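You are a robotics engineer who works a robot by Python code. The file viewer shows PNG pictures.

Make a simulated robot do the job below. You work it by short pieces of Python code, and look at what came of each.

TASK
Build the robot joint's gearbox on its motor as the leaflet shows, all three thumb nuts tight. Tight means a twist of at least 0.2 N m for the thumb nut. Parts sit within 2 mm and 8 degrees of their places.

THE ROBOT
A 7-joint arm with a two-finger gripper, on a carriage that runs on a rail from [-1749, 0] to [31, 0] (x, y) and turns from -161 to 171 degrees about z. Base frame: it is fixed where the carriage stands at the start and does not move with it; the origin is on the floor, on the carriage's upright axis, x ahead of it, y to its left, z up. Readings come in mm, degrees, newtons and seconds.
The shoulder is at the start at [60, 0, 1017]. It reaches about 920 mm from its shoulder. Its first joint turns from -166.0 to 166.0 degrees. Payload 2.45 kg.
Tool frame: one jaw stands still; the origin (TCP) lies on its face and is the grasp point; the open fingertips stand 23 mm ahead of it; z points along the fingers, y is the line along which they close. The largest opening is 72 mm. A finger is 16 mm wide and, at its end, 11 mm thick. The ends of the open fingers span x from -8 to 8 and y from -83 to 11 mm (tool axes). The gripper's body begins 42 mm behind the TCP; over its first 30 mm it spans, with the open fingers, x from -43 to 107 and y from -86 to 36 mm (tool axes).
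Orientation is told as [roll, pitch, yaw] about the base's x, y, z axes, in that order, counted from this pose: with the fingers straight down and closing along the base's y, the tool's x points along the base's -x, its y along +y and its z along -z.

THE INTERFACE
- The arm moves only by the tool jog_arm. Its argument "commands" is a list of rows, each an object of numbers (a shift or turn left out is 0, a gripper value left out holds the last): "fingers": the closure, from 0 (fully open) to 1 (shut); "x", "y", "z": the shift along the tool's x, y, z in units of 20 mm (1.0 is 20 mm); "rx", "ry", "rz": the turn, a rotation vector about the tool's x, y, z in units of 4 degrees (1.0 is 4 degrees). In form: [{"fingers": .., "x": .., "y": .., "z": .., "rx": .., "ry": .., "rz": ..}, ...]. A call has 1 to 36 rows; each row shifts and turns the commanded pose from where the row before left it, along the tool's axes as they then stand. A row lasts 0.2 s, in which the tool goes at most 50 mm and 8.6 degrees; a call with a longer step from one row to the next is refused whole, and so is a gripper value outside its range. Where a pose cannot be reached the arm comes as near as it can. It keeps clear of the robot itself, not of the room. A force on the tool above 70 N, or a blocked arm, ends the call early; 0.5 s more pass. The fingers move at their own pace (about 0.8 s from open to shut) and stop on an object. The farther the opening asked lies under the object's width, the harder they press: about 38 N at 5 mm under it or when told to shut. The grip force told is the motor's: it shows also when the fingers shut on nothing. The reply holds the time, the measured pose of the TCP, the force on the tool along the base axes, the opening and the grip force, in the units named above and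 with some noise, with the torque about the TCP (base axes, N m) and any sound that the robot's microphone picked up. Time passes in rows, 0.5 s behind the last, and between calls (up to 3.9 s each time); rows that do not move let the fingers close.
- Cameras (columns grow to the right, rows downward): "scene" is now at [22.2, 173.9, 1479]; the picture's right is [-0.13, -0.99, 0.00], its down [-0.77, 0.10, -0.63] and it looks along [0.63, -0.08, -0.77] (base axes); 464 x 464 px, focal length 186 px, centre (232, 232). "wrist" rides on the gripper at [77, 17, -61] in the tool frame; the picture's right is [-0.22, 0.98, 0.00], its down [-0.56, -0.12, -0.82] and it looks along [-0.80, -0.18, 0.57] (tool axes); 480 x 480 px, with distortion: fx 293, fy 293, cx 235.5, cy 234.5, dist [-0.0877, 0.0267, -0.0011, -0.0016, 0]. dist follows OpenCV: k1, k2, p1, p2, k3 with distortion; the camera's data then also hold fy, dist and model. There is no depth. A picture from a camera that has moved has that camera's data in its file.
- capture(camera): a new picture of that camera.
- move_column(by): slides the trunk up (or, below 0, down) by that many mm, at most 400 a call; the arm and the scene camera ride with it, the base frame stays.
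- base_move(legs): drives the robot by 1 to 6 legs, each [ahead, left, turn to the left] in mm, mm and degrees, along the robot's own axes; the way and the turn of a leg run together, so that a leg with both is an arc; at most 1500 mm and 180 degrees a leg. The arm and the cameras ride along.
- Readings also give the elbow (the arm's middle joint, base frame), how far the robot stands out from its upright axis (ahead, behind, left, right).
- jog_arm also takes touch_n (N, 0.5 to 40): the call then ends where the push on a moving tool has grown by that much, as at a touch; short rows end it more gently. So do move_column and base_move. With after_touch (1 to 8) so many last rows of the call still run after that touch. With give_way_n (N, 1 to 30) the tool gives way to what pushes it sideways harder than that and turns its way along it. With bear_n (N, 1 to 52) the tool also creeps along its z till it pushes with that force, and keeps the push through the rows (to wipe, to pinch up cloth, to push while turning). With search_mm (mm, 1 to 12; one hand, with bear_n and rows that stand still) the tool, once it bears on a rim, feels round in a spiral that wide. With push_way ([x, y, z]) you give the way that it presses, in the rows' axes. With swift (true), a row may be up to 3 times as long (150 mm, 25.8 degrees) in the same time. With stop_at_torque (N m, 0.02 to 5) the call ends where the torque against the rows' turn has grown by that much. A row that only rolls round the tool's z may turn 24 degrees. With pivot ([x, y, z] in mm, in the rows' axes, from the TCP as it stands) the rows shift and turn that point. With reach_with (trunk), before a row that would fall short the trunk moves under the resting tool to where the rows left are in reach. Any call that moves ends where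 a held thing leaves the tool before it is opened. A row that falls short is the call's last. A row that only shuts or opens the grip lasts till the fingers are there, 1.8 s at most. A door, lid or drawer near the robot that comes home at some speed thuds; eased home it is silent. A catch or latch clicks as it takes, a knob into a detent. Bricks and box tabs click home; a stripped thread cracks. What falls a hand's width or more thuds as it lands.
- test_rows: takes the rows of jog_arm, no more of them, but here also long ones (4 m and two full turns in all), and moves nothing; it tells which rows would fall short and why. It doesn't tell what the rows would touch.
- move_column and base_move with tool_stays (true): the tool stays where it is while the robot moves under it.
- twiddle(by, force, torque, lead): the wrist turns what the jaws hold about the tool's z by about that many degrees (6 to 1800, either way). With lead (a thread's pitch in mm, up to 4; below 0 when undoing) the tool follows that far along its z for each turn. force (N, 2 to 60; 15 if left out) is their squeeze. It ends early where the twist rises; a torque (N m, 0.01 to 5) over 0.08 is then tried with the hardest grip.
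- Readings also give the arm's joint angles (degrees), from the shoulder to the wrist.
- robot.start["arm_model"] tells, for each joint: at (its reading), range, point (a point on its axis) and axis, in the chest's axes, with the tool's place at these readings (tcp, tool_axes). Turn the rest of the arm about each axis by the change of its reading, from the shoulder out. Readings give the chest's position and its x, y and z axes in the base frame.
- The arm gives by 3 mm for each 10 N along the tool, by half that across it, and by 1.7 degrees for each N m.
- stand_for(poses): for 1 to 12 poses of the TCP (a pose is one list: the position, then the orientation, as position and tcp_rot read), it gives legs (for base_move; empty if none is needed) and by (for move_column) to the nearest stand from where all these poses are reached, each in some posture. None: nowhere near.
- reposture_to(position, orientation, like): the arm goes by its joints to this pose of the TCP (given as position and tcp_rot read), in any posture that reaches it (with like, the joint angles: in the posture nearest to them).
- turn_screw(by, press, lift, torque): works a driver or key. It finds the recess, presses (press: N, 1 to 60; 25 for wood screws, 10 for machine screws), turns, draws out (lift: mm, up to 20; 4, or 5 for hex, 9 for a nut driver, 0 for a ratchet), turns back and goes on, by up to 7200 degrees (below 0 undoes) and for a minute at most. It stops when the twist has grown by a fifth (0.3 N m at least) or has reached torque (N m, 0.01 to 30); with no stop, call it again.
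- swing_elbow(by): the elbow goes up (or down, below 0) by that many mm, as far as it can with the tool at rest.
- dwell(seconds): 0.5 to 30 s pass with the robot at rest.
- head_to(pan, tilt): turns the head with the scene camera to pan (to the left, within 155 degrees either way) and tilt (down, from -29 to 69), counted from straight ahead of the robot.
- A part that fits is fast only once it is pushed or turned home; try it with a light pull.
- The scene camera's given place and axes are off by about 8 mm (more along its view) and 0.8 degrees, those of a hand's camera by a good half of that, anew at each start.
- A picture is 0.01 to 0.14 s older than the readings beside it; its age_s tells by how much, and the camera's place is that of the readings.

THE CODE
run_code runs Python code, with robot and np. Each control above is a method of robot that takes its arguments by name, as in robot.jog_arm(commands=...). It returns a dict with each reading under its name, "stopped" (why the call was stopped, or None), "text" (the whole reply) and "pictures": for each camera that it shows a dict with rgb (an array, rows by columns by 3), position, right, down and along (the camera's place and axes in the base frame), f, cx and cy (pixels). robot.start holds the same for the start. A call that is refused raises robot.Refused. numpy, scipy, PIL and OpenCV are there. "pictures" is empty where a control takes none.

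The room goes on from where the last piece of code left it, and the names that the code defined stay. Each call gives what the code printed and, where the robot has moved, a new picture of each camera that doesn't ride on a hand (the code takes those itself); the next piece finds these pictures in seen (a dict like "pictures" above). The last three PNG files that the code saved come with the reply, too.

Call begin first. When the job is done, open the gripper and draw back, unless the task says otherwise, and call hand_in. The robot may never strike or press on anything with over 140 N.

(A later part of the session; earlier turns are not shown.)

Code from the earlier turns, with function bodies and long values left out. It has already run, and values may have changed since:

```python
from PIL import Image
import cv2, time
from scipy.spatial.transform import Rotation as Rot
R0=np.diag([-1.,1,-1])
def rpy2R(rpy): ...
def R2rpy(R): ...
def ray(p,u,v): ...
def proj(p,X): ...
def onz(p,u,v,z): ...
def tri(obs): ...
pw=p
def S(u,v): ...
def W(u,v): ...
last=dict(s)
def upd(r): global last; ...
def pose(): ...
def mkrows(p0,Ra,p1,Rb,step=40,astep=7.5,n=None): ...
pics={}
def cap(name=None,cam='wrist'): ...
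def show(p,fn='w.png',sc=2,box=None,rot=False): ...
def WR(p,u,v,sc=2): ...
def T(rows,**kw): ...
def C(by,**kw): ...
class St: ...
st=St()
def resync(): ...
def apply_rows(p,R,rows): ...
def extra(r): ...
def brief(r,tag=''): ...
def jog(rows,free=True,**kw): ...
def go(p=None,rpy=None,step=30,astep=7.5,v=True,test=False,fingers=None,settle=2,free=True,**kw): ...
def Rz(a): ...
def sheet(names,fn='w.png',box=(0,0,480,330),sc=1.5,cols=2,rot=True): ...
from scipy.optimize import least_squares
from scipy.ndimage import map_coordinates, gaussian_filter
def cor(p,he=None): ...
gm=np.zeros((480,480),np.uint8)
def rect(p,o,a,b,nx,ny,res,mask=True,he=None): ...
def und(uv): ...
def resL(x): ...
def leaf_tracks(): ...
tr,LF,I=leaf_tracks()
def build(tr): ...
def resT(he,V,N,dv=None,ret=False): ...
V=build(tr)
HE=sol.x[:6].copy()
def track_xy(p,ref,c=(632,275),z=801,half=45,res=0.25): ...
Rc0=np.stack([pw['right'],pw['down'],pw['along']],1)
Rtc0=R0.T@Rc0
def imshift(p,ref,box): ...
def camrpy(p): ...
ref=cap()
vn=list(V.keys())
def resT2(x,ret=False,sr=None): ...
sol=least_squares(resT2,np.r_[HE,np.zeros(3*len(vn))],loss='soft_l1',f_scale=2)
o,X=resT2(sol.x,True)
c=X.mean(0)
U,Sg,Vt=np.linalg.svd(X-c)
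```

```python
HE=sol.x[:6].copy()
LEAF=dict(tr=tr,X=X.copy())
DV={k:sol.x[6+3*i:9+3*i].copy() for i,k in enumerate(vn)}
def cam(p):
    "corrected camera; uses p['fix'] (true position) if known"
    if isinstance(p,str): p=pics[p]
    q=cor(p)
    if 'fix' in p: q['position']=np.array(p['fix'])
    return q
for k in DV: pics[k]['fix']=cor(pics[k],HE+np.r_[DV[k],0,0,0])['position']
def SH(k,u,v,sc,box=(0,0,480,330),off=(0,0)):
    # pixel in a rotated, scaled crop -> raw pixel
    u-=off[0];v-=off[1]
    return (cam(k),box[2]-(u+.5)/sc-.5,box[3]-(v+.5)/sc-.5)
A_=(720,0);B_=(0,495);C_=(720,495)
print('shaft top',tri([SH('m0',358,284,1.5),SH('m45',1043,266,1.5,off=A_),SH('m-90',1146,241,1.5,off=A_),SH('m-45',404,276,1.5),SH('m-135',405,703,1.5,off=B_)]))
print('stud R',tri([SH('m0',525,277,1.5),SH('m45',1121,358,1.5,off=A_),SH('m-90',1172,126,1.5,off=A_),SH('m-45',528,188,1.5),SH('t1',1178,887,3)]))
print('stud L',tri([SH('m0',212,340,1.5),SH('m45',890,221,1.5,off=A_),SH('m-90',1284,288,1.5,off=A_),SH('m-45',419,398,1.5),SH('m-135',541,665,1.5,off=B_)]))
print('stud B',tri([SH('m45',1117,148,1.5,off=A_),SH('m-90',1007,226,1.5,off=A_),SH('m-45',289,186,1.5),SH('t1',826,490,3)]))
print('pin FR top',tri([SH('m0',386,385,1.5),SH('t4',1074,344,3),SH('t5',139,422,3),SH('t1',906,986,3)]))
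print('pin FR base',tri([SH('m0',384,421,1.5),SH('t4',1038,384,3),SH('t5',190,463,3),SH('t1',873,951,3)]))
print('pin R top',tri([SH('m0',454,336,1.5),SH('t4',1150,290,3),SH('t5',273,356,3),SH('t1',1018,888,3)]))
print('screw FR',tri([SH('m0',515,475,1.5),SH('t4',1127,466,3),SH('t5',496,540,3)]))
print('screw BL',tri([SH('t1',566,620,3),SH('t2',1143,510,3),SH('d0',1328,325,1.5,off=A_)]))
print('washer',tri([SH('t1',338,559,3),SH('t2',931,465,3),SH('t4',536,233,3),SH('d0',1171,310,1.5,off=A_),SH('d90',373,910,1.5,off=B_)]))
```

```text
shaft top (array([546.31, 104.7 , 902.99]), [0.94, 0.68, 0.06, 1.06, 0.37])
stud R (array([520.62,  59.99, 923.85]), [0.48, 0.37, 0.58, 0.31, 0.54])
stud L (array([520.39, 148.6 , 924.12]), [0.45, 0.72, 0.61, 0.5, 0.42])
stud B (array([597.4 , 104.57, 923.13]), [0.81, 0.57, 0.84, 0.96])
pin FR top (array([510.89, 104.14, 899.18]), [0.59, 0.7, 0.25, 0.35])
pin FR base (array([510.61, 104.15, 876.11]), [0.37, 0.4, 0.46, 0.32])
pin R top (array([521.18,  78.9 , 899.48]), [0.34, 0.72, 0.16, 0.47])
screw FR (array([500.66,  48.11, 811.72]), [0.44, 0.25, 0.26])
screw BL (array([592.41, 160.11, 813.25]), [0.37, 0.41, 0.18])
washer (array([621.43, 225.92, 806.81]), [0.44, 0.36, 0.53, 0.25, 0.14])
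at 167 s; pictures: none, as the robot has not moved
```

```python
def sample(img,uv):
    return np.stack([map_coordinates(img[...,c],[uv[...,1],uv[...,0]],order=1,mode='nearest') for c in range(img.shape[2])],-1)
def prep(p,sig=0.7):
    if 'sm' not in p: p['sm']=cv2.GaussianBlur(p['rgb'].astype(np.float32),(0,0),sig)
    return p['sm']
def edges(p,q,P,Tn,rng=4,thr=6,mask=None,wgt=None,sign=0,sig=None):
    "P points on model curve, Tn tangents; returns idx, image pts, image normals, strength"
    img=prep(p); uv=proj(q,P); t=proj(q,P+0.05*Tn)-uv; t/=np.linalg.norm(t,axis=1)[:,None]+1e-12
    n=np.stack([t[:,1],-t[:,0]],1)
    s_=np.arange(-rng-1,rng+1.01,0.25)
    pr=0
    for a in (-1,0,1): pr=pr+sample(img,uv[:,None,:]+s_[None,:,None]*n[:,None,:]+a*0.7*t[:,None,:])/3
    g=(pr[:,4:]-pr[:,:-4]); s2=s_[2:-2]
    if wgt is None: m=np.linalg.norm(g,axis=2)
    else:
        m=g@np.array(wgt,float); m=abs(m) if sign==0 else np.maximum(sign*m,0)
    mw=m*np.exp(-0.5*(s2/(sig or rng))**2)
    loc=np.zeros_like(m,bool); loc[:,1:-1]=(m[:,1:-1]>=m[:,:-2])&(m[:,1:-1]>=m[:,2:])
    i=np.argmax(mw*loc,1); ar=np.arange(len(P)); ok=loc[ar,i]&(m[ar,i]>thr)
    # centroid around the peak
    idx=np.clip(i[:,None]+np.arange(-3,4),0,m.shape[1]-1); w=np.maximum(m[ar[:,None],idx]-0.6*m[ar,i][:,None],0)+1e-9
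    d=(w*s2[idx]).sum(1)/w.sum(1)
    e=uv+d[:,None]*n
    ok&=(uv>3).all(1)&(uv<476).all(1)&((P-q['position'])@q['along']>10)
    mk=gm if mask is None else mask
    ui=np.clip(np.round(uv).astype(int),0,479); ok&=mk[ui[:,1],ui[:,0]]==0
    return np.where(ok)[0],e[ok],n[ok],m[ar,i][ok]
def circ(c,r,n=120,a0=0,a1=360,ax=None):
    a=np.radians(np.linspace(a0,a1,n,endpoint=False))
    e1,e2=(np.array([1.,0,0]),np.array([0,1.,0])) if ax is None else ax
    return np.array(c)+r*(np.cos(a)[:,None]*e1+np.sin(a)[:,None]*e2), -np.sin(a)[:,None]*e1+np.cos(a)[:,None]*e2
def overlay(p,q,curves=(),pts=(),fn='w.png',box=(0,0,480,330),sc=3,rot=True,ret=False):
    im=np.array(Image.fromarray(p['rgb']).crop(box).resize((int((box[2]-box[0])*sc),int((box[3]-box[1])*sc)),Image.LANCZOS))
    def T_(uv): return ((np.array(uv)-box[:2]+.5)*sc-.5)
    for c in curves:
        col=(255,0,255)
        if isinstance(c,tuple): c,col=c
        cv2.polylines(im,[np.round(T_(proj(q,c))*16).astype(np.int32)],len(c)>2,col,1,cv2.LINE_AA,4)
    for u in pts: cv2.circle(im,tuple(np.round(T_(u)*16).astype(int)),20,(0,255,0),-1,cv2.LINE_AA,4)
    im=Image.fromarray(im)
    if rot: im=im.rotate(180)
    if ret: return im
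    im.save(fn)
def grid(ims,fn='w.png',cols=2):
    w=max(i.width for i in ims);h=max(i.height for i in ims); rows=(len(ims)+cols-1)//cols
    S_=Image.new('RGB',(w*cols,h*rows))
    for i,im in enumerate(ims): S_.paste(im,((i%cols)*w,(i//cols)*h))
    S_.save(fn)
mv=['m0','m45','m90','m135','m180','m-45','m-90','m-135','t1','t4','t5','d-135']
rim=np.array([546.2,104.4,877,57.])
for it,rng in enumerate([6,4,2.5]):
    E={}
    for k in mv:
        P,Tn=circ(rim[:3],rim[3],180); q=cam(k)
        if it>0: q['position']=CP[k]
        E[k]=edges(pics[k],q,P,Tn,rng)
    C0={k:cor(pics[k]) for k in mv}
    def f(x):
        P,_=circ(x[:3],x[3],180); out=[]
        for i,k in enumerate(mv):
            q=dict(C0[k]); q['position']=q['position']+x[4+3*i:7+3*i]
            j,e,n,m=E[k]; out.append(((proj(q,P[j])-e)*n).sum(1)/0.4)
        return np.r_[np.concatenate(out),x[4:]/0.65]
    so=least_squares(f,np.r_[rim,np.zeros(3*len(mv))] if it==0 else so.x,loss='cauchy',f_scale=1.5)
    rim=so.x[:4]; CP={k:C0[k]['position']+so.x[4+3*i:7+3*i] for i,k in enumerate(mv)}
    print(rim,np.median(abs(so.fun))*0.4)
print(so.x[4:].reshape(-1,3))
ims=[]
for k in ['m0','m90','m180','t4']:
    q=cam(k);q['position']=CP[k]; ims.append(overlay(pics[k],q,[circ(rim[:3],rim[3])[0]],E[k][1],sc=1.5,ret=True))
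grid(ims)
```

```text
[546.14 104.8  876.35  57.65] 0.17498473543987483
[546.14 104.79 876.35  57.65] 0.1650580007703634
[546.14 104.79 876.36  57.64] 0.153244600642553
[[ 0.45 -0.65  0.23]
 [ 0.15 -0.06 -0.15]
 [ 0.14  1.05 -0.6 ]
 [ 0.03 -0.66 -0.26]
 [ 1.73  0.54  1.13]
 [-1.31  0.07 -0.38]
 [-0.22  1.26 -0.06]
 [ 1.26  0.83 -0.14]
 [-0.23 -0.98 -0.07]
 [-0.47 -0.41  0.17]
 [-0.24  0.42  0.42]
 [-0.06 -1.11  0.21]]
at 167 s; pictures: w.png
```

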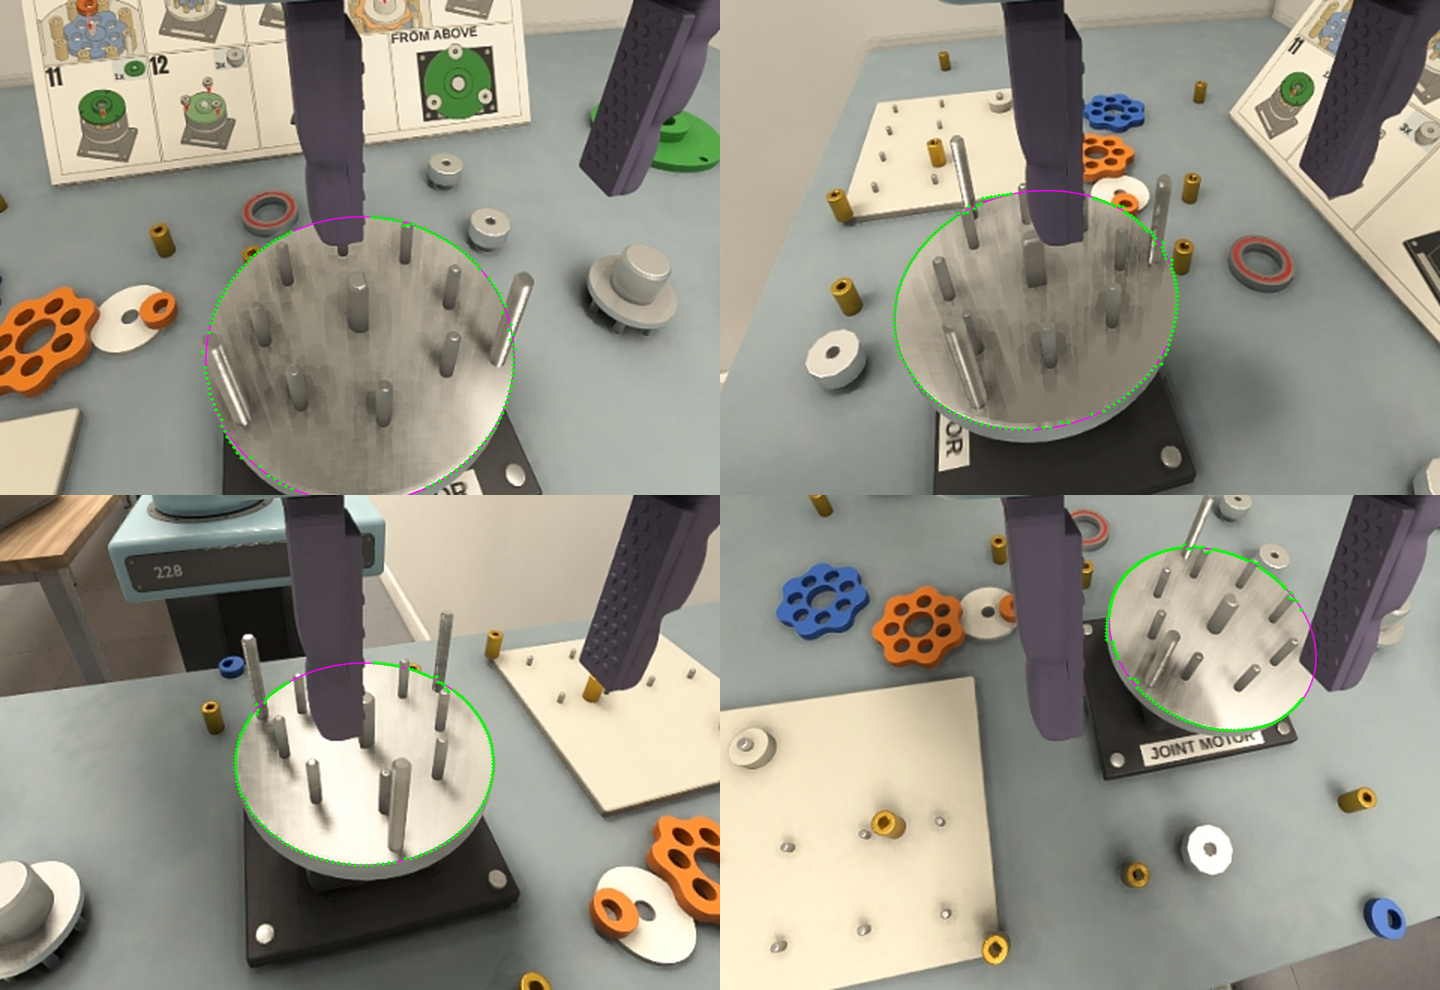

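```python
for k in mv: pics[k]['fix']=CP[k]
def sil(q,xy,r,z0,z1,n=12):
    d=np.array(xy)-q['position'][:2]; D=np.linalg.norm(d); d=d/D; pp=np.array([-d[1],d[0]])
    s_=min(r/D,0.99); c_=np.sqrt(1-s_*s_); zs=np.linspace(z0,z1,n)
    P=np.array([[*(np.array(xy)+sg*r*c_*pp-r*s_*d),z] for sg in (1,-1) for z in zs])
    Tn=np.array([[0,0,sg] for sg in (1,-1) for z in zs],float)
    return P,Tn
def fitcyl(views,xy,r,z0,z1,rngs=(3,2,1.5),masks=None,wgt=None,thr=6):
    x=np.r_[xy,r]
    for rng in rngs:
        E=[]
        for k in views:
            p=pics[k] if isinstance(k,str) else k; q=cam(p)
            if np.linalg.norm(q['position'][:2]-x[:2])<25: continue
            P,Tn=sil(q,x[:2],x[2],z0,z1); E.append((q,edges(p,q,P,Tn,rng,thr=thr,mask=masks,wgt=wgt)))
        def f(x): return np.concatenate([((proj(q,sil(q,x[:2],x[2],z0,z1)[0][j])-e)*n).sum(1) for q,(j,e,n,m) in E if len(j)])
        so=least_squares(f,x,loss='cauchy',f_scale=0.4); x=so.x
    return x,np.median(abs(so.fun)),len(so.fun)
MC=rim[:2].copy()
PINS=[];STUDS=[]
for i in range(8):
    a=np.radians(45*i); x,e,n=fitcyl(mv,MC+35.6*np.array([np.cos(a),np.sin(a)]),2.5,880,896); d=x[:2]-MC
    print('pin',i,x,round(e,2),n,np.hypot(*d).round(2),np.degrees(np.arctan2(d[1],d[0])).round(2)); PINS.append(x[:2])
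for i in range(3):
    a=np.radians(120*i); x,e,n=fitcyl(mv,MC+51.2*np.array([np.cos(a),np.sin(a)]),3,884,920); d=x[:2]-MC
    print('stud',i,x,round(e,2),n,np.hypot(*d).round(2),np.degrees(np.arctan2(d[1],d[0])).round(2)); STUDS.append(x[:2])
print(np.mean(PINS,0),np.mean(STUDS,0))
print('shaft',fitcyl(mv,MC,4.7,880,899))
ims=[]
for k in ['m0','m45','m90','m135','m-45','m-90','m-135','t1','t4','t5','m180','d-135']:
    q=cam(k); u=proj(q,[*MC,892])[0].astype(int)
    ims.append(overlay(pics[k],q,[],box=(u[0]-30,u[1]-30,u[0]+30,u[1]+30),sc=6,ret=True))
grid(ims,cols=4)
```

```text
pin 0 [582.13 104.66   2.4 ] 0.26 232 35.99 -0.2
pin 1 [571.61 130.2    2.48] 0.21 215 35.98 44.95
pin 2 [546.1  140.8    2.43] 0.19 209 36.01 90.06
pin 3 [520.62 130.19   2.45] 0.22 246 36.01 135.13
pin 4 [510.02 104.68   2.46] 0.14 251 36.12 -179.83
pin 5 [520.65  79.27   2.42] 0.22 245 36.07 -134.98
pin 6 [546.08  68.69   2.46] 0.18 253 36.1 -90.1
pin 7 [571.48  79.26   2.47] 0.11 233 35.97 -45.22
stud 0 [597.68 104.74   2.86] 0.27 232 51.54 -0.05
stud 1 [520.31 149.5    2.84] 0.27 193 51.64 120.02
stud 2 [520.48  60.58   2.63] 0.4 238 51.11 -120.13
[546.09 104.72] [546.16 104.94]
shaft (array([546.1 , 104.81,   4.4 ]), np.float64(0.22702065618187534), 240)
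at 167 s; pictures: w.png
```

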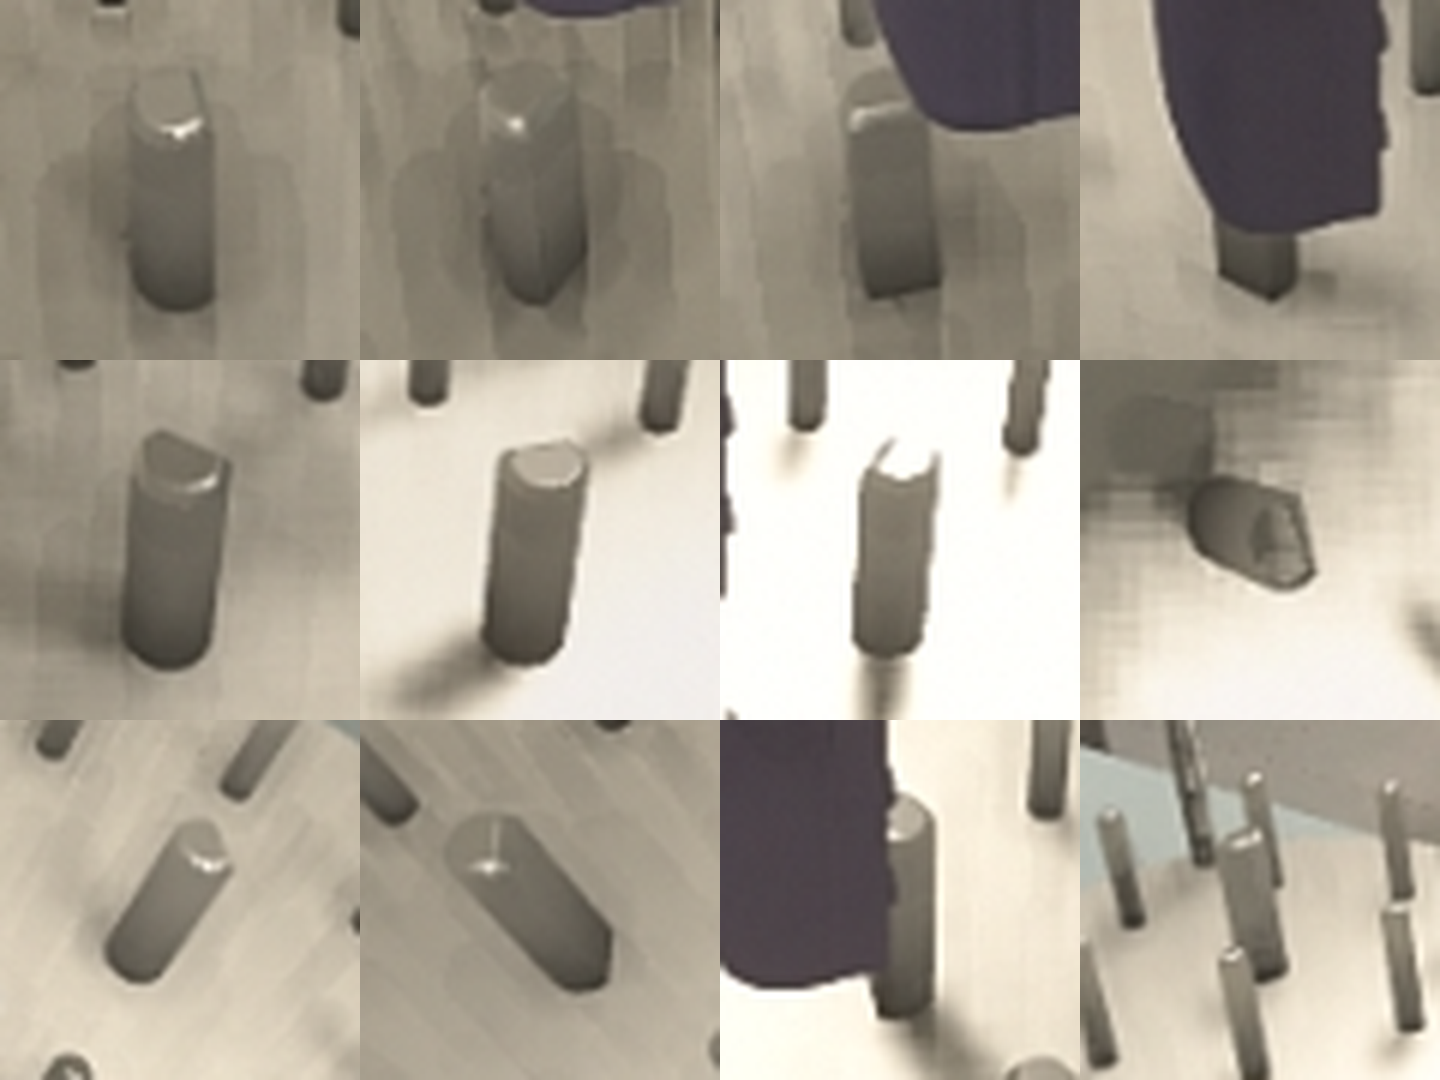

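```python
MC=np.array([546.1,104.75]); ZP=876.4
PINS=[MC+36.0*np.array([np.cos(np.radians(45*i-0.03)),np.sin(np.radians(45*i-0.03))]) for i in range(8)]
STUDS=[MC+51.5*np.array([np.cos(np.radians(120*i-0.03)),np.sin(np.radians(120*i-0.03))]) for i in range(3)]
def ortho(p,c,z,half=20,res=0.1,q=None,curves=(),gridmm=None,gain=None,label=None):
    "top view: +x up, +y left"
    if isinstance(p,str): label=label or p; p=pics[p]
    q=q or cam(p); n=int(round(2*half/res))
    ii,jj=np.meshgrid(np.arange(n),np.arange(n))
    X=np.stack([c[0]+half-(jj.ravel()+.5)*res,c[1]+half-(ii.ravel()+.5)*res,np.full(n*n,z)],1)
    uv=proj(q,X).astype(np.float32)
    im=cv2.remap(p['rgb'],uv[:,0].reshape(n,n),uv[:,1].reshape(n,n),cv2.INTER_CUBIC)
    if gain:
        lo,hi=np.percentile(im,[0.5,99.5]); im=np.clip((im.astype(float)-lo)/(hi-lo+1)*255,0,255).astype(np.uint8)
    def T_(P): P=np.atleast_2d(P); return np.stack([(c[1]+half-P[:,1])/res-.5,(c[0]+half-P[:,0])/res-.5],1)
    for cv in curves:
        col=(255,0,255)
        if isinstance(cv,tuple): cv,col=cv
        cv2.polylines(im,[np.round(T_(cv)*16).astype(np.int32)],True,col,1,cv2.LINE_AA,4)
    if gridmm:
        for gx in np.arange(np.ceil((c[0]-half)/gridmm)*gridmm,c[0]+half,gridmm):
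            v=int(T_([gx,0])[0,1]); cv2.line(im,(0,v),(n,v),(0,200,0),1); cv2.putText(im,'%g'%gx,(2,v-2),0,0.4,(0,0,0),1)
        for gy in np.arange(np.ceil((c[1]-half)/gridmm)*gridmm,c[1]+half,gridmm):
            u=int(T_([0,gy])[0,0]); cv2.line(im,(u,0),(u,n),(0,200,0),1); cv2.putText(im,'%g'%gy,(u+2,n-4),0,0.4,(0,0,0),1)
    if label: cv2.putText(im,label,(4,14),0,0.5,(255,0,0),1)
    return Image.fromarray(im)
def dshape(c,r,flat,ang,z=0,n=72):
    a0=np.degrees(np.arccos(flat/r)); a=np.radians(ang+np.linspace(a0,360-a0,n))
    return np.stack([c[0]+r*np.cos(a),c[1]+r*np.sin(a),np.full(n,z)],1)
ims=[ortho(k,MC,ZP,9,0.05,curves=[dshape(MC,4.7,3,-85)],gain=1) for k in ['m45','m90','m135','t5']]
ims+=[ortho(k,MC,ZP,9,0.05,gain=1) for k in ['m45','m90','m135','t5']]
ims+=[ortho(k,MC,903,9,0.05,gain=1) for k in ['m0','m-45','t1','m-90']]
grid(ims,cols=4)
```

```text
at 167 s; pictures: w.png
```

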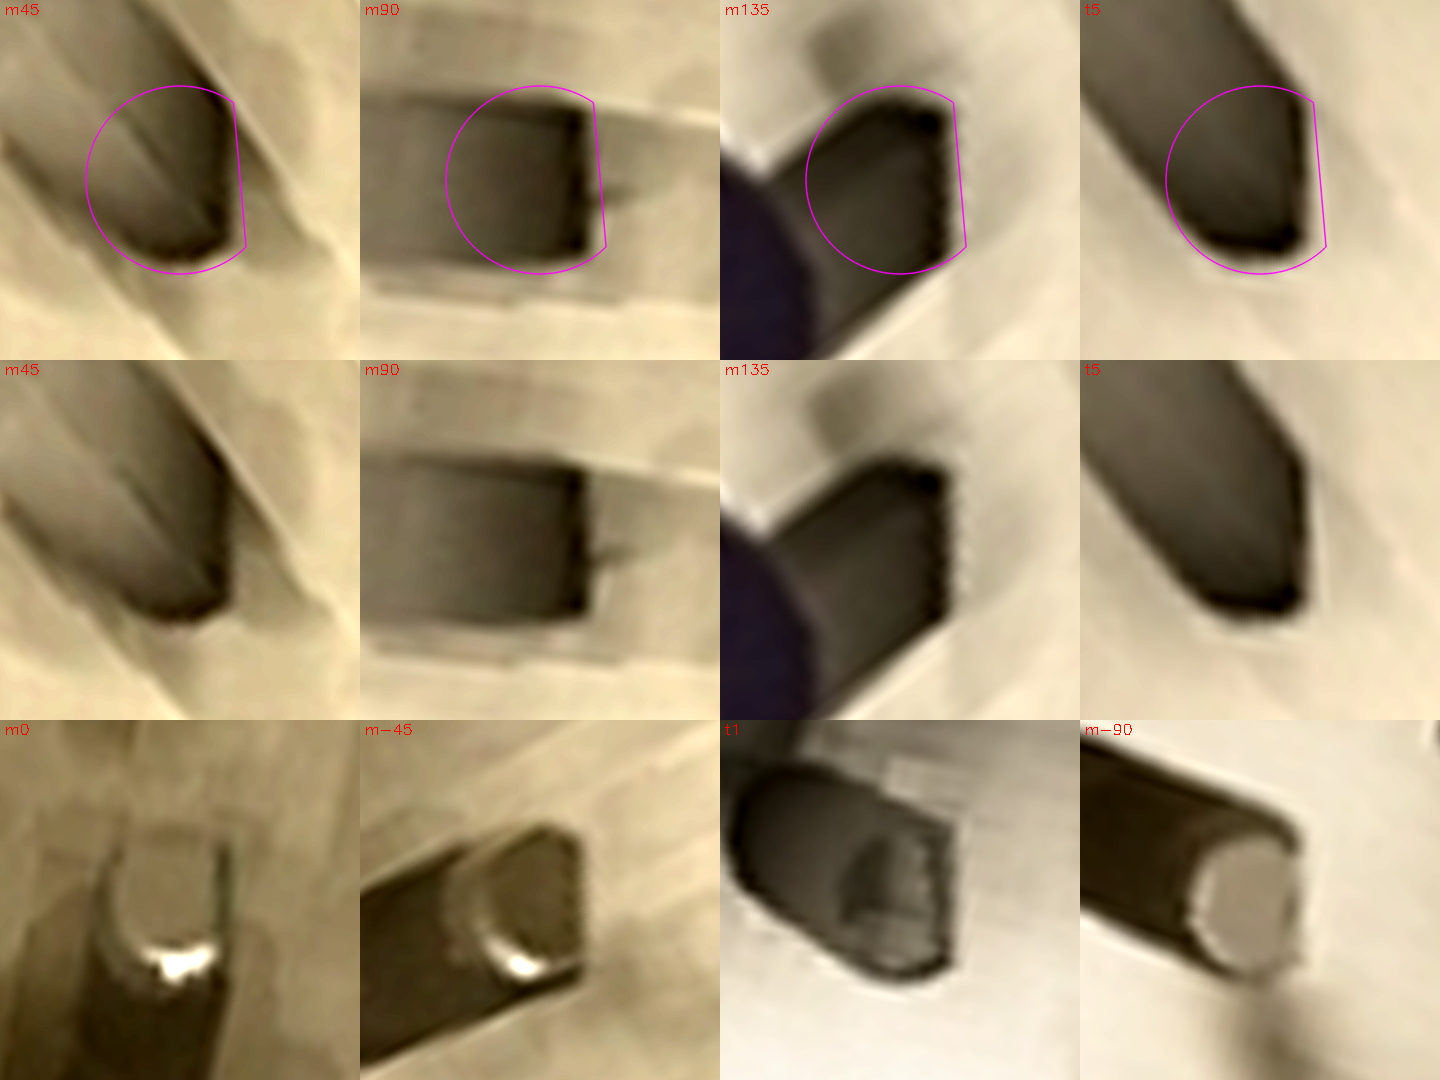

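```python
# nominal mount
Rs=[];ts=[]
for k,p in pics.items():
    Rc=np.stack([p['right'],p['down'],p['along']],1); Rs.append(rpy2R(p['rot']).T@Rc)
RTC=Rot.from_matrix(np.array(Rs)).mean().as_matrix(); print(RTC.T.round(4))
def toolR(p):
    Rc=np.stack([p['right'],p['down'],p['along']],1); return Rot.from_matrix(Rc@RTC.T).as_matrix()
ts=np.array([toolR(p).T@(p['position']-p['tcp']) for p in pics.values()]); TN=ts.mean(0); print(TN,ts.std(0))
# joint BA
allv=sorted(set(vn)|set(mv))
ER={};EP={}
for k in mv:
    q=cam(k); P,Tn=circ(rim[:3],rim[3],180); ER[k]=edges(pics[k],q,P,Tn,1.5)
    EP[k]=[]
    for i in range(8):
        if np.linalg.norm(q['position'][:2]-PINS[i])<25: continue
        P,Tn=sil(q,PINS[i],2.45,880,896,6); EP[k].append((i,edges(pics[k],q,P,Tn,1.5)))
def leafaxes(x):
    n=np.array([-1,x[1],x[2]]); n/=np.linalg.norm(n); return np.array([x[0],100,930.]),n
def fJ(x,ret=False):
    he=x[:6]; mo=x[6:12]; o,n=leafaxes(x[12:15]); out=[];Q={}
    for i,k in enumerate(allv):
        q=cor(pics[k],he); d=x[15+3*i:18+3*i]; p=pics[k]
        # second prior from the TCP reading
        d2=p['tcp']+toolR(p)@TN-p['position']
        q['position']=q['position']+d; Q[k]=q; out+= [d/0.62,(d-d2)/0.62]
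    S_=np.zeros((len(tr),3));Wt=np.zeros(len(tr))
    for k,(j,uv,xy) in V.items():
        q=Q[k]; d=q['along']+xy[:,:1]*q['right']+xy[:,1:]*q['down']; X=q['position']+d*(((o-q['position'])@n)/(d@n))[:,None]
        w=1/np.sum((X-q['position'])**2,1); S_[j]+=X*w[:,None]; Wt[j]+=w
    X=S_/Wt[:,None]
    rl=np.concatenate([(proj(Q[k],X[j])-uv).ravel() for k,(j,uv,xy) in V.items()]); out.append(rl/0.12)
    P,_=circ(mo[:3],mo[3],180); rr=[];rp=[]
    for k in mv:
        j,e,n_,m=ER[k]; rr.append(((proj(Q[k],P[j])-e)*n_).sum(1))
        for i,(j,e,n_,m) in EP[k]:
            if len(j)==0: continue
            a=np.radians(45*i+mo[5]); rp.append(((proj(Q[k],sil(Q[k],mo[:2]+mo[4]*np.array([np.cos(a),np.sin(a)]),2.45,880,896,6)[0][j])-e)*n_).sum(1))
    rr=np.concatenate(rr);rp=np.concatenate(rp); out+=[rr/0.5,rp/0.5]
    if ret: return Q,X,rl,rr,rp
    return np.concatenate(out)
x0=np.r_[HE,rim,36,0,829,0,0.577,np.zeros(3*len(allv))]
for i,k in enumerate(allv): x0[15+3*i:18+3*i]=pics[k]['fix']-cor(pics[k])['position']
t_=time.time(); so=least_squares(fJ,x0,loss='soft_l1',f_scale=1.5,max_nfev=25); print(time.time()-t_)
np.set_printoptions(precision=3)
print(so.x[:15]); print(np.sqrt(np.diag(np.linalg.inv(so.jac.T@so.jac)))[:15])
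Q,X,rl,rr,rp=fJ(so.x,True); print(np.median(abs(rl)),np.median(abs(rr)),np.median(abs(rp)))
np.set_printoptions(precision=2)
```

```text
[[-0.22  0.98 -0.  ]
 [-0.56 -0.13 -0.82]
 [-0.8  -0.18  0.57]]
[ 76.88  16.92 -62.12] [0.92 1.12 0.87]
42.86371827125549
[ -1.413  -1.978  -5.556   0.119  -0.013   0.071 545.872 104.594 876.681  57.41   35.878   0.091 829.583  -0.003   0.576]
[0.139 0.312 0.205 0.014 0.012 0.013 0.136 0.139 0.412 0.052 0.035 0.03  0.384 0.    0.   ]
0.0466675079757124 0.16002199817897977 0.1554958287523157
at 167 s; pictures: none, as the robot has not moved
```

```python
xJ=so.x.copy(); HE=xJ[:6].copy(); MC=xJ[6:8].copy(); ZP=xJ[8]; RIM=xJ[9]; RP=xJ[10]; MA=xJ[11]
for k in allv: pics[k]['fix']=Q[k]['position']
PINS=[MC+RP*np.array([np.cos(np.radians(45*i+MA)),np.sin(np.radians(45*i+MA))]) for i in range(8)]
STUDS=[MC+RP*51.5/36*np.array([np.cos(np.radians(120*i+MA)),np.sin(np.radians(120*i+MA))]) for i in range(3)]
TC=TN+RTC@HE[:3]; print('true cam in tool',TC)
lo,ln=leafaxes(xJ[12:15]); La=np.cross(ln,[0,0,1.]); La/=np.linalg.norm(La); La*=-np.sign(La[1]); Lb=np.cross(ln,La); Lb*=-np.sign(Lb[2])
Lo=lo-La*225-Lb*200; LR=0.5; NX,NY=920,740
acc=np.zeros((NY,NX));wa=np.zeros((NY,NX))
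ii,jj=np.meshgrid(np.arange(NX),np.arange(NY)); XX=Lo+ii[...,None]*LR*La+jj[...,None]*LR*Lb
def hp(g,ok):
    okf=ok.astype(np.float32); m=cv2.GaussianBlur(g*okf,(0,0),25)/(cv2.GaussianBlur(okf,(0,0),25)+1e-6); return g/(m+1e-3)
for k in ['la0','la1','la2','lb0','lb1','lb2','lc0','lc1']:
    q=cam(k); pp=dict(pics[k]); pp.update(position=q['position'],right=q['right'],down=q['down'],along=q['along'])
    im,ok=rect(pp,Lo,La,Lb,NX,NY,LR,he=np.zeros(6)); g=cv2.cvtColor(im,cv2.COLOR_RGB2GRAY).astype(np.float32)
    ok=cv2.erode(ok.astype(np.uint8),np.ones((9,9)))>0
    w=np.minimum(cv2.distanceTransform(ok.astype(np.uint8),cv2.DIST_L2,3),40)/40*(200/np.linalg.norm(XX-q['position'],axis=2))**8
    acc+=w*g/np.percentile(g[ok],85); wa+=w
MOS=(acc/(wa+1e-12)).astype(np.float32); MOK=wa>0
Image.fromarray(np.clip(MOS*230,0,255).astype(np.uint8)).save('w.png')
MOSb=cv2.GaussianBlur(MOS,(0,0),1.6)
LP=[];h=22
for cy in range(90,700,30):
    for cx in range(50,880,30):
        if not MOK[cy-h:cy+h,cx-h:cx+h].all(): continue
        Tm=MOSb[cy-h:cy+h,cx-h:cx+h]; gy,gx=np.gradient(Tm*220); ev=np.linalg.eigvalsh(np.array([[np.mean(gx*gx),np.mean(gx*gy)],[np.mean(gx*gy),np.mean(gy*gy)]]))
        if ev[0]>10: LP.append((cx,cy))
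print(len(LP))
def leafobs(p,q):
    pp=dict(p); pp.update(position=q['position'],right=q['right'],down=q['down'],along=q['along'])
    im,ok=rect(pp,Lo,La,Lb,NX,NY,LR,he=np.zeros(6),mask=False); g=cv2.GaussianBlur(cv2.cvtColor(im,cv2.COLOR_RGB2GRAY).astype(np.float32)/220,(0,0),1.2)
    Xs=[];U=[];h=22;m=10
    for cx,cy in LP:
        if not ok[cy-h-m:cy+h+m,cx-h-m:cx+h+m].all(): continue
        Tm=MOSb[cy-h:cy+h,cx-h:cx+h]; G=g[cy-h-m:cy+h+m,cx-h-m:cx+h+m]
        if G.shape!=(2*h+2*m,2*h+2*m): continue
        mt=cv2.matchTemplate(G,Tm,cv2.TM_CCOEFF_NORMED); _,mx,_,l=cv2.minMaxLoc(mt)
        if mx<0.85: continue
        Wm=np.array([[1,0,l[0]],[0,1,l[1]]],np.float32)
        try: cc,Wm=cv2.findTransformECC(Tm,G,Wm,cv2.MOTION_TRANSLATION,(3,30,1e-5),None,1)
        except Exception: continue
        if cc<0.92: continue
        X=Lo+cx*LR*La+cy*LR*Lb; Xs.append(X); U.append(proj(q,X+(Wm[0,2]-m)*LR*La+(Wm[1,2]-m)*LR*Lb)[0])
    return np.array(Xs).reshape(-1,3),np.array(U).reshape(-1,2)
def loc(p,use_rim=False,v=True,mask=None,sp=0.5):
    if isinstance(p,str): p=pics[p]
    q=cor(p); prior=p.get('prior',q['position']); q['position']=prior.copy()
    Xs,U=leafobs(p,q); x=prior.copy()
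    for rng in ([3,1.5] if use_rim else [0]):
        q['position']=x
        if use_rim:
            P,Tn=circ([*MC,ZP],RIM,180); j,e,n,m=edges(p,q,P,Tn,rng,mask=mask,thr=10)
        def f(x):
            qq=dict(q);qq['position']=x; o=[(x-prior)/sp]
            if len(Xs): o.append((proj(qq,Xs)-U).ravel()/0.2)
            if use_rim and len(j): o.append(((proj(qq,P[j])-e)*n).sum(1)/0.6)
            return np.concatenate(o)
        so=least_squares(f,x,loss='cauchy',f_scale=2.5); x=so.x
    sd=np.sqrt(np.diag(np.linalg.inv(so.jac.T@so.jac+1e-6*np.eye(3))))
    p['fix']=x; p['sd']=sd; p['ttcp']=x-toolR(p)@TC
    if v: print('loc n',len(Xs),len(j) if use_rim else 0,'tcp',p['ttcp'],'d',x-prior,'sd',sd,'res',np.median(abs(so.fun[3:])).round(2) if len(so.fun)>3 else None,'rpy',R2rpy(toolR(p)))
    return x
for k in ['m0','m45','m-45','t1','t0','t2','d0','d45','d-45','d-90','d90','m90']:
    p=dict(pics[k]); old=p.pop('fix'); x=loc(p); print('   ',k,x-old)
```

```text
true cam in tool [ 82.73  16.78 -63.69]
287
loc n 120 0 tcp [534.28 105.91 964.95] d [ 0.53 -1.2   0.59] sd [0.06 0.03 0.03] res 0.29 rpy [ 0.13 -0.02  0.14]
    m0 [-0.22 -0.07  0.05]
loc n 51 0 tcp [537.73  83.93 965.25] d [-0.2   0.13  0.52] sd [0.15 0.05 0.08] res 0.23 rpy [ 0.15  0.15 45.35]
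    m45 [-0.76 -0.01  0.37]
loc n 97 0 tcp [551.73 124.72 966.17] d [-1.27 -0.89 -0.51] sd [0.09 0.05 0.04] res 0.23 rpy [  0.09  -0.1  -44.95]
    m-45 [ 0.06 -0.04 -0.05]
loc n 44 0 tcp [609.26 129.19 988.95] d [ 0.22 -1.5   0.01] sd [0.07 0.03 0.06] res 0.31 rpy [-0.07 30.39  0.14]
    t1 [ 0.3  -0.03 -0.08]
loc n 29 0 tcp [600.03 -61.59 990.93] d [ 0.74 -0.18  0.48] sd [0.16 0.07 0.14] res 0.24 rpy [ 0.06 29.84  0.09]
    t0 [ 0.1   0.02 -0.1 ]
loc n 17 0 tcp [608.98 320.43 990.84] d [-0.14  0.42  0.45] sd [0.18 0.15 0.22] res 0.29 rpy [-0.24 29.74 -0.19]
    t2 [-0.28  0.26  0.53]
loc n 36 0 tcp [589.71 277.54 931.34] d [-1.27  1.17 -0.36] sd [0.16 0.09 0.09] res 0.19 rpy [-0.    0.13  0.15]
    d0 [-0.07  0.02  0.02]
loc n 20 0 tcp [595.62 249.83 931.16] d [-1.02  0.9  -0.57] sd [0.3  0.07 0.15] res 0.29 rpy [ 0.07  0.32 45.11]
    d45 [-0.12  0.01 -0.02]
loc n 63 0 tcp [605.72 298.85 930.73] d [-0.21  0.49  0.61] sd [0.1  0.06 0.05] res 0.46 rpy [  0.01   0.27 -44.9 ]
    d-45 [ 0.26 -0.11 -0.13]
loc n 68 0 tcp [632.04 304.24 930.04] d [-0.39  0.67  1.31] sd [0.07 0.14 0.06] res 0.18 rpy [ -0.1    0.21 -89.73]
    d-90 [ 0.17 -0.25 -0.15]
loc n 2 0 tcp [617.89 233.98 930.95] d [-0.44  0.76 -0.05] sd [0.37 0.25 0.38] res 0.24 rpy [-0.08  0.   90.14]
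    d90 [-0.31 -0.2   0.37]
loc n 13 0 tcp [556.43  69.83 964.91] d [-0.49  0.8  -0.12] sd [0.29 0.32 0.21] res 0.28 rpy [-0.21 -0.06 89.94]
    m90 [-0.73 -0.76  0.16]
at 167 s; pictures: w.png
```

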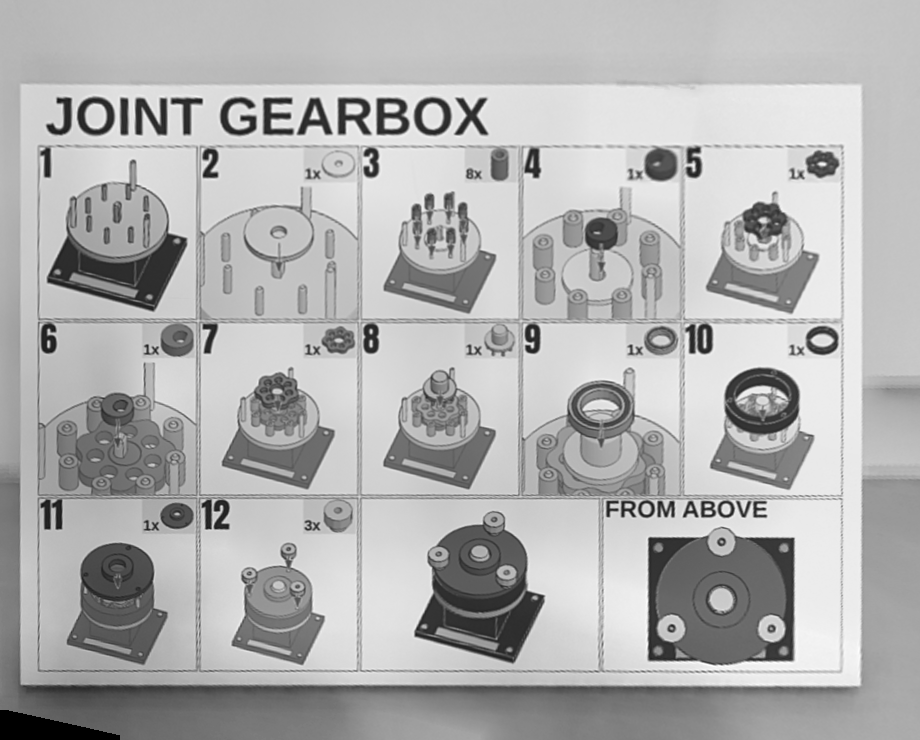

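```python
for k in ['t3','t4','t5','d135','d-135']:
    if 'fix' not in pics[k]:
        p=pics[k]; p['fix']=(cor(p)['position']+p['tcp']+toolR(p)@TC)/2
def tiltax(t):
    n=np.array([t[0],t[1],1.]); n/=np.linalg.norm(n); e1=np.cross([0,1.,0],n); e1/=np.linalg.norm(e1); return e1,np.cross(n,e1),n
def fitcurve(views,fn,x0,free=None,rngs=(4,2.5,1.5),wgt=None,sign=0,thr=8,mask=None,sel=None,prior=None):
    x=np.array(x0,float); free=np.arange(len(x)) if free is None else np.array(free)
    for rng in rngs:
        E=[];P,Tn=fn(x)
        for k in views:
            p=pics[k] if isinstance(k,str) else k; q=cam(p); j,e,n,m=edges(p,q,P,Tn,rng,thr=thr,mask=mask,wgt=wgt,sign=sign)
            if sel is not None:
                ok=sel(q,P[j],Tn[j]); j,e,n=j[ok],e[ok],n[ok]
            if len(j): E.append((q,j,e,n))
        def f(y):
            xx=x.copy(); xx[free]=y; P,_=fn(xx)
            o=[((proj(q,P[j])-e)*n).sum(1) for q,j,e,n in E]
            if prior is not None: o.append(prior(xx))
            return np.concatenate(o)
        so=least_squares(f,x[free],loss='cauchy',f_scale=0.35); x[free]=so.x
    fitcurve.E=E
    return x,round(float(np.median(abs(so.fun))),2),len(so.fun)
def fc(x): return circ(x[:3],x[3],48,ax=tiltax(x[4:6])[:2] if len(x)>4 else None)
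dv=['d0','d45','d90','d135','d-45','d-90','d-135','t2','t1']
print('washer out',fitcurve(dv,fc,[621.4,226,807,21.5]))
print('washer hole',fitcurve(dv,fc,[621.4,226,807,5]))
print('ocam',tri([SH('t1',396,553,3),SH('t2',990,456,3),SH('d0',1210,296,1.5,off=A_),SH('d90',379,950,1.5,off=B_)]))
print('odisc',tri([SH('t1',166,607,3),SH('t2',803,508,3),SH('d0',1080,337,1.5,off=A_),SH('d90',335,806,1.5,off=B_)]))
print('bdisc',tri([SH('t4',207,204,3),SH('t2',573,438,3),SH('d0',929,302,1.5,off=A_),SH('d135',1186,733,1.5,off=C_)]))
print('bcam',tri([SH('t4',1336,847,3),SH('m-90',1313,213,1.5,off=A_),SH('m-135',411,639,1.5,off=B_)]))
RO=[]
for nm,ob in [('rA',[SH('t2',513,171,3),SH('d0',919,166,1.5,off=A_),SH('d90',511,654,1.5,off=B_),SH('d135',1378,777,1.5,off=C_)]),
 ('rB',[SH('t2',940,303,3),SH('t1',365,376,3),SH('d0',1163,209,1.5,off=A_),SH('d90',513,893,1.5,off=B_)]),
 ('rC',[SH('t2',1127,365,3),SH('t1',572,449,3),SH('d0',1289,233,1.5,off=A_),SH('m-45',182,361,1.5)]),
 ('rD',[SH('t3',238,725,3),SH('d90',133,596,1.5,off=B_),SH('m90',223,549,1.5,off=B_)]),
 ('rE',[SH('t3',1008,560,3),SH('t4',327,655,3),SH('d90',42,798,1.5,off=B_),SH('d-90',657,264,1.5)]),
 ('rF',[SH('t3',1266,774,3),SH('t4',551,910,3),SH('m90',115,690,1.5,off=B_),SH('d135',779,663,1.5,off=C_)]),
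 ('rG',[SH('t4',836,761,3),SH('m90',122,781,1.5,off=B_),SH('m-90',1405,417,1.5,off=A_)]),
 ('rH',[SH('t4',1293,605,3),SH('t5',625,718,3),SH('m-45',645,341,1.5)]),
 ('n1',[SH('t0',415,276,3),SH('t1',966,227,3),SH('m0',445,162,1.5),SH('m-90',852,249,1.5,off=A_)]),
 ('n2',[SH('t0',446,468,3),SH('t1',1040,396,3),SH('m0',490,222,1.5),SH('m-90',957,227,1.5,off=A_)]),
 ('n3',[SH('t4',980,707,3),SH('t5',188,826,3),SH('m-90',1338,338,1.5,off=A_)]),
 ('bearing',[SH('t2',1086,248,3),SH('m0',269,207,1.5),SH('m-45',146,312,1.5),SH('d-135',824,822,1.5,off=C_)]),
 ('carrier',[SH('t0',676,665,3),SH('t1',1313,555,3),SH('t5',818,240,3),SH('m0',648,260,1.5)]),
 ('lid',[SH('t0',1011,157,3),SH('m-45',400,61,1.5),SH('m-90',874,91,1.5,off=A_)]),
 ('ringhole1',[SH('t0',1088,643,3),SH('t5',1162,267,3)]),('ringhole2',[SH('t0',1340,860,3),SH('t5',1397,434,3)]),('ringhole3',[SH('t0',1072,993,3),SH('t5',1178,521,3)]),
 ('trayBR',[SH('t3',1032,305,3),SH('t4',507,364,3),SH('t2',937,630,3),SH('t1',294,750,3)]),
 ('trayBL',[SH('t3',541,374,3),SH('t2',372,742,3)]),
 ]:
    X_,e=tri(ob); print(nm,X_,e); RO.append((nm,X_))
RO=dict(RO)
```

```text
washer out (array([620.78, 226.41, 805.56,  22.  ]), 0.35, 348)
washer hole (array([620.79, 226.38, 805.49,   4.79]), 0.26, 396)
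ocam (array([618.96, 208.19, 813.48]), [1.25, 0.68, 0.35, 0.84])
odisc (array([613.75, 273.63, 810.83]), [0.59, 0.64, 0.38, 0.05])
bdisc (array([648.98, 341.9 , 809.27]), [1.64, 0.29, 0.88, 1.5])
bcam (array([385.56,  30.37, 810.35]), [0.79, 0.23, 0.57])
rA [742.58 351.35 823.06] [0.31, 0.27, 0.8, 0.91]
rB [672.19 213.08 822.28] [0.39, 1.05, 0.47, 0.43]
rC [640.16 152.35 821.44] [0.32, 0.82, 0.66, 0.69]
rD [481.24 492.68 819.31] [0.06, 0.25, 0.22]
rE [485.09 289.71 829.97] [1.36, 0.73, 0.14, 1.03]
rF [419.79 241.12 829.25] [0.54, 1.3, 0.46, 1.34]
rG [437.74 165.22 822.94] [0.47, 0.66, 0.74]
rH [447.73  19.63 822.14] [0.28, 0.16, 0.39]
n1 [697.29   6.04 822.7 ] [0.48, 0.32, 0.68, 0.41]
n2 [632.27  -0.38 821.87] [0.21, 0.22, 0.35, 0.28]
n3 [441.89 123.99 823.09] [0.29, 0.26, 0.33]
bearing [690.55 141.6  809.9 ] [1.08, 0.66, 0.92, 0.72]
carrier [565.5  -57.36 844.77] [0.59, 0.1, 0.95, 0.32]
lid [ 720.45 -216.38  818.32] [0.11, 0.33, 0.43]
ringhole1 [ 548.41 -178.02  827.56] [0.32, 0.32]
ringhole2 [ 477.77 -232.35  826.88] [0.37, 0.37]
ringhole3 [ 466.94 -145.56  824.76] [0.17, 0.17]
trayBR [570.42 239.78 806.37] [0.59, 0.83, 0.12, 0.93]
trayBL [571.   409.79 804.87] [0.4, 0.4]
at 167 s; pictures: none, as the robot has not moved
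```

```python
def skew(v): return np.array([[0,-v[2],v[1]],[v[2],0,-v[0]],[-v[1],v[0],0]])
st.P=np.diag([0.4]*3+[np.radians(0.15)**2]*3)
def kf(zp=None,sp=0.7,zR=None,sr=0.17):
    H=[];y=[];Rn=[]
    if zp is not None: H.append(np.eye(6)[:3]); y.append(zp-st.p); Rn+=list((np.ones(3)*sp)**2)
    if zR is not None: H.append(np.eye(6)[3:]); y.append(Rot.from_matrix(zR@st.R.T).as_rotvec()); Rn+=[np.radians(sr)**2]*3
    H=np.vstack(H);y=np.concatenate(y); K=st.P@H.T@np.linalg.inv(H@st.P@H.T+np.diag(Rn)); d=K@y
    st.p=st.p+d[:3]; st.R=Rot.from_rotvec(d[3:]).as_matrix()@st.R; st.P=(np.eye(6)-K@H)@st.P
def resync(axes=(0,1,2),rot=True):
    pm,Rm=pose()
    for a in axes: st.p[a]=pm[a]; st.P[a,:]=0; st.P[:,a]=0; st.P[a,a]=0.6
    if rot:
        st.R=Rm; st.P[3:,:]=0; st.P[:,3:]=0; st.P[3:,3:]=np.eye(3)*np.radians(0.15)**2
def jog(rows,free=True,vert=False,**kw):
    r=upd(robot.jog_arm(commands=rows,**kw)); st.last_kw=kw
    p1,R1=apply_rows(st.p,st.R,rows); pm,Rm=pose()
    if r['stopped'] or any(k in kw for k in ('bear_n','give_way_n','pivot')):
        if vert:
            st.P[0,0]+=0.1; st.P[1,1]+=0.1; st.P[3:,3:]+=np.eye(3)*np.radians(0.1)**2; resync((2,),False)
        else: resync()
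        return r
    dpv=p1-st.p; dp=np.linalg.norm(dpv); dr=np.degrees(Rot.from_matrix(st.R.T@R1).magnitude())
    Fm=np.eye(6); Fm[:3,3:]=-skew(dpv); st.P=Fm@st.P@Fm.T+np.diag([0.003]*3+[np.radians(0.01)**2]*3)
    st.p,st.R=p1,R1
    if free and np.linalg.norm(r.get('mean force',r['wrist_force']))<4:
        if np.linalg.norm(pm-p1)>4 or np.degrees(Rot.from_matrix(Rm.T@R1).magnitude())>1.5:
            print('  (tracker off by',pm-p1,np.degrees(Rot.from_matrix(Rm@R1.T).as_rotvec()),')'); resync(); return r
        if dp>1.2: kf(zp=pm)
        if dr>0.7: kf(zR=Rm)
    return r
def cap(name=None,cam_='wrist',l=False,use_rim=False,mask=None,kal=True,v=True):
    r=robot.capture(camera=cam_); p=dict(r['pictures'][cam_])
    p['tcp']=np.array(last['position']); p['rot']=np.array(last['tcp_rot']); p['op']=last['opening']
    if cam_=='wrist':
        Rt=toolR(p); a=cor(p)['position']-Rt@TC
        p['cmd']=st.p.copy()
        w=1/(0.1+np.mean(np.diag(st.P)[:3])) if kal else 0
        p['prior']=(a/0.4+w*st.p+(0 if kal else p['tcp']/0.4))/(1/0.4+w+(0 if kal else 1/0.4))+Rt@TC
        p['fix']=p['prior'].copy(); p['ttcp']=p['fix']-Rt@TC
        if l or use_rim:
            loc(p,use_rim=use_rim,mask=mask,v=v)
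            if kal: kf(zp=p['ttcp'],sp=np.hypot(p['sd'],0.3),zR=Rt,sr=0.15)
        elif kal: kf(zp=a,zR=Rt,sr=0.15)
    if name: pics[name]=p
    return p
def grip(op=None,f=None,n=1,v=True):
    if f is None: f=float(np.clip(1-op/71.8,0,1))
    r=jog([{'fingers':f}]+[{}]*n,free=False)
    if v: brief(r,'grip %.3f'%f)
    return r
resync()
go([590,230,900],[0,0,0])
ims=[]
for op in [71.8,50,30,15,0]:
    grip(op); p=cap(f'g{int(op)}',l=True)
sheet(['g50','g30','g15','g0'],box=(0,100,360,360),sc=2)
```

```text
p [589.1, 230.7, 899.0] rot [0.2, -0.2, 0.0] F [-0.03, -0.81, -0.08] T [-0.03, 0.01, -0.01] op 71.8 ff 0.0 
grip 0.000 p [589.2, 230.8, 899.0] rot [0.1, -0.2, 0.0] F [0.34, -0.21, -0.1] T [0.01, 0.01, -0.01] op 71.8 ff 0.0 
loc n 26 0 tcp [588.92 230.95 900.07] d [-0.23 -0.12  0.11] sd [0.12 0.05 0.06] res 0.34 rpy [ 0.05 -0.1  -0.02]
grip 0.304 p [589.4, 230.8, 899.0] rot [0.0, 0.4, 0.0] F [0.08, -0.03, 0.15] T [0.02, -0.03, 0.01] op 49.8 ff 0.1 
loc n 27 0 tcp [589.07 230.75 900.1 ] d [-0.2  -0.14  0.14] sd [0.1  0.05 0.06] res 0.18 rpy [0.03 0.44 0.05]
grip 0.582 p [589.4, 230.8, 899.0] rot [0.0, 0.4, 0.0] F [-0.11, -0.05, 0.14] T [-0.02, 0.04, 0.03] op 30.1 ff 0.0 
loc n 30 0 tcp [589.04 230.78 900.07] d [-0.21 -0.09  0.05] sd [0.09 0.05 0.06] res 0.38 rpy [0.03 0.44 0.05]
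grip 0.791 p [589.4, 230.8, 899.0] rot [0.0, 0.4, 0.0] F [0.22, -0.16, 0.15] T [-0.02, 0.03, -0.01] op 14.9 ff 0.0 
loc n 33 0 tcp [589.02 230.77 900.05] d [-0.21 -0.08  0.02] sd [0.08 0.05 0.05] res 0.35 rpy [0.03 0.44 0.05]
grip 1.000 p [589.4, 230.8, 899.0] rot [0.0, 0.4, 0.0] F [0.04, 0.01, 0.12] T [0.02, -0.01, 0.0] op 0.0 ff 29.6 
loc n 34 0 tcp [589.01 230.75 900.04] d [-0.2 -0.1 -0. ] sd [0.08 0.05 0.05] res 0.36 rpy [0.03 0.44 0.05]
at 172 s; pictures: scene, w.png
```

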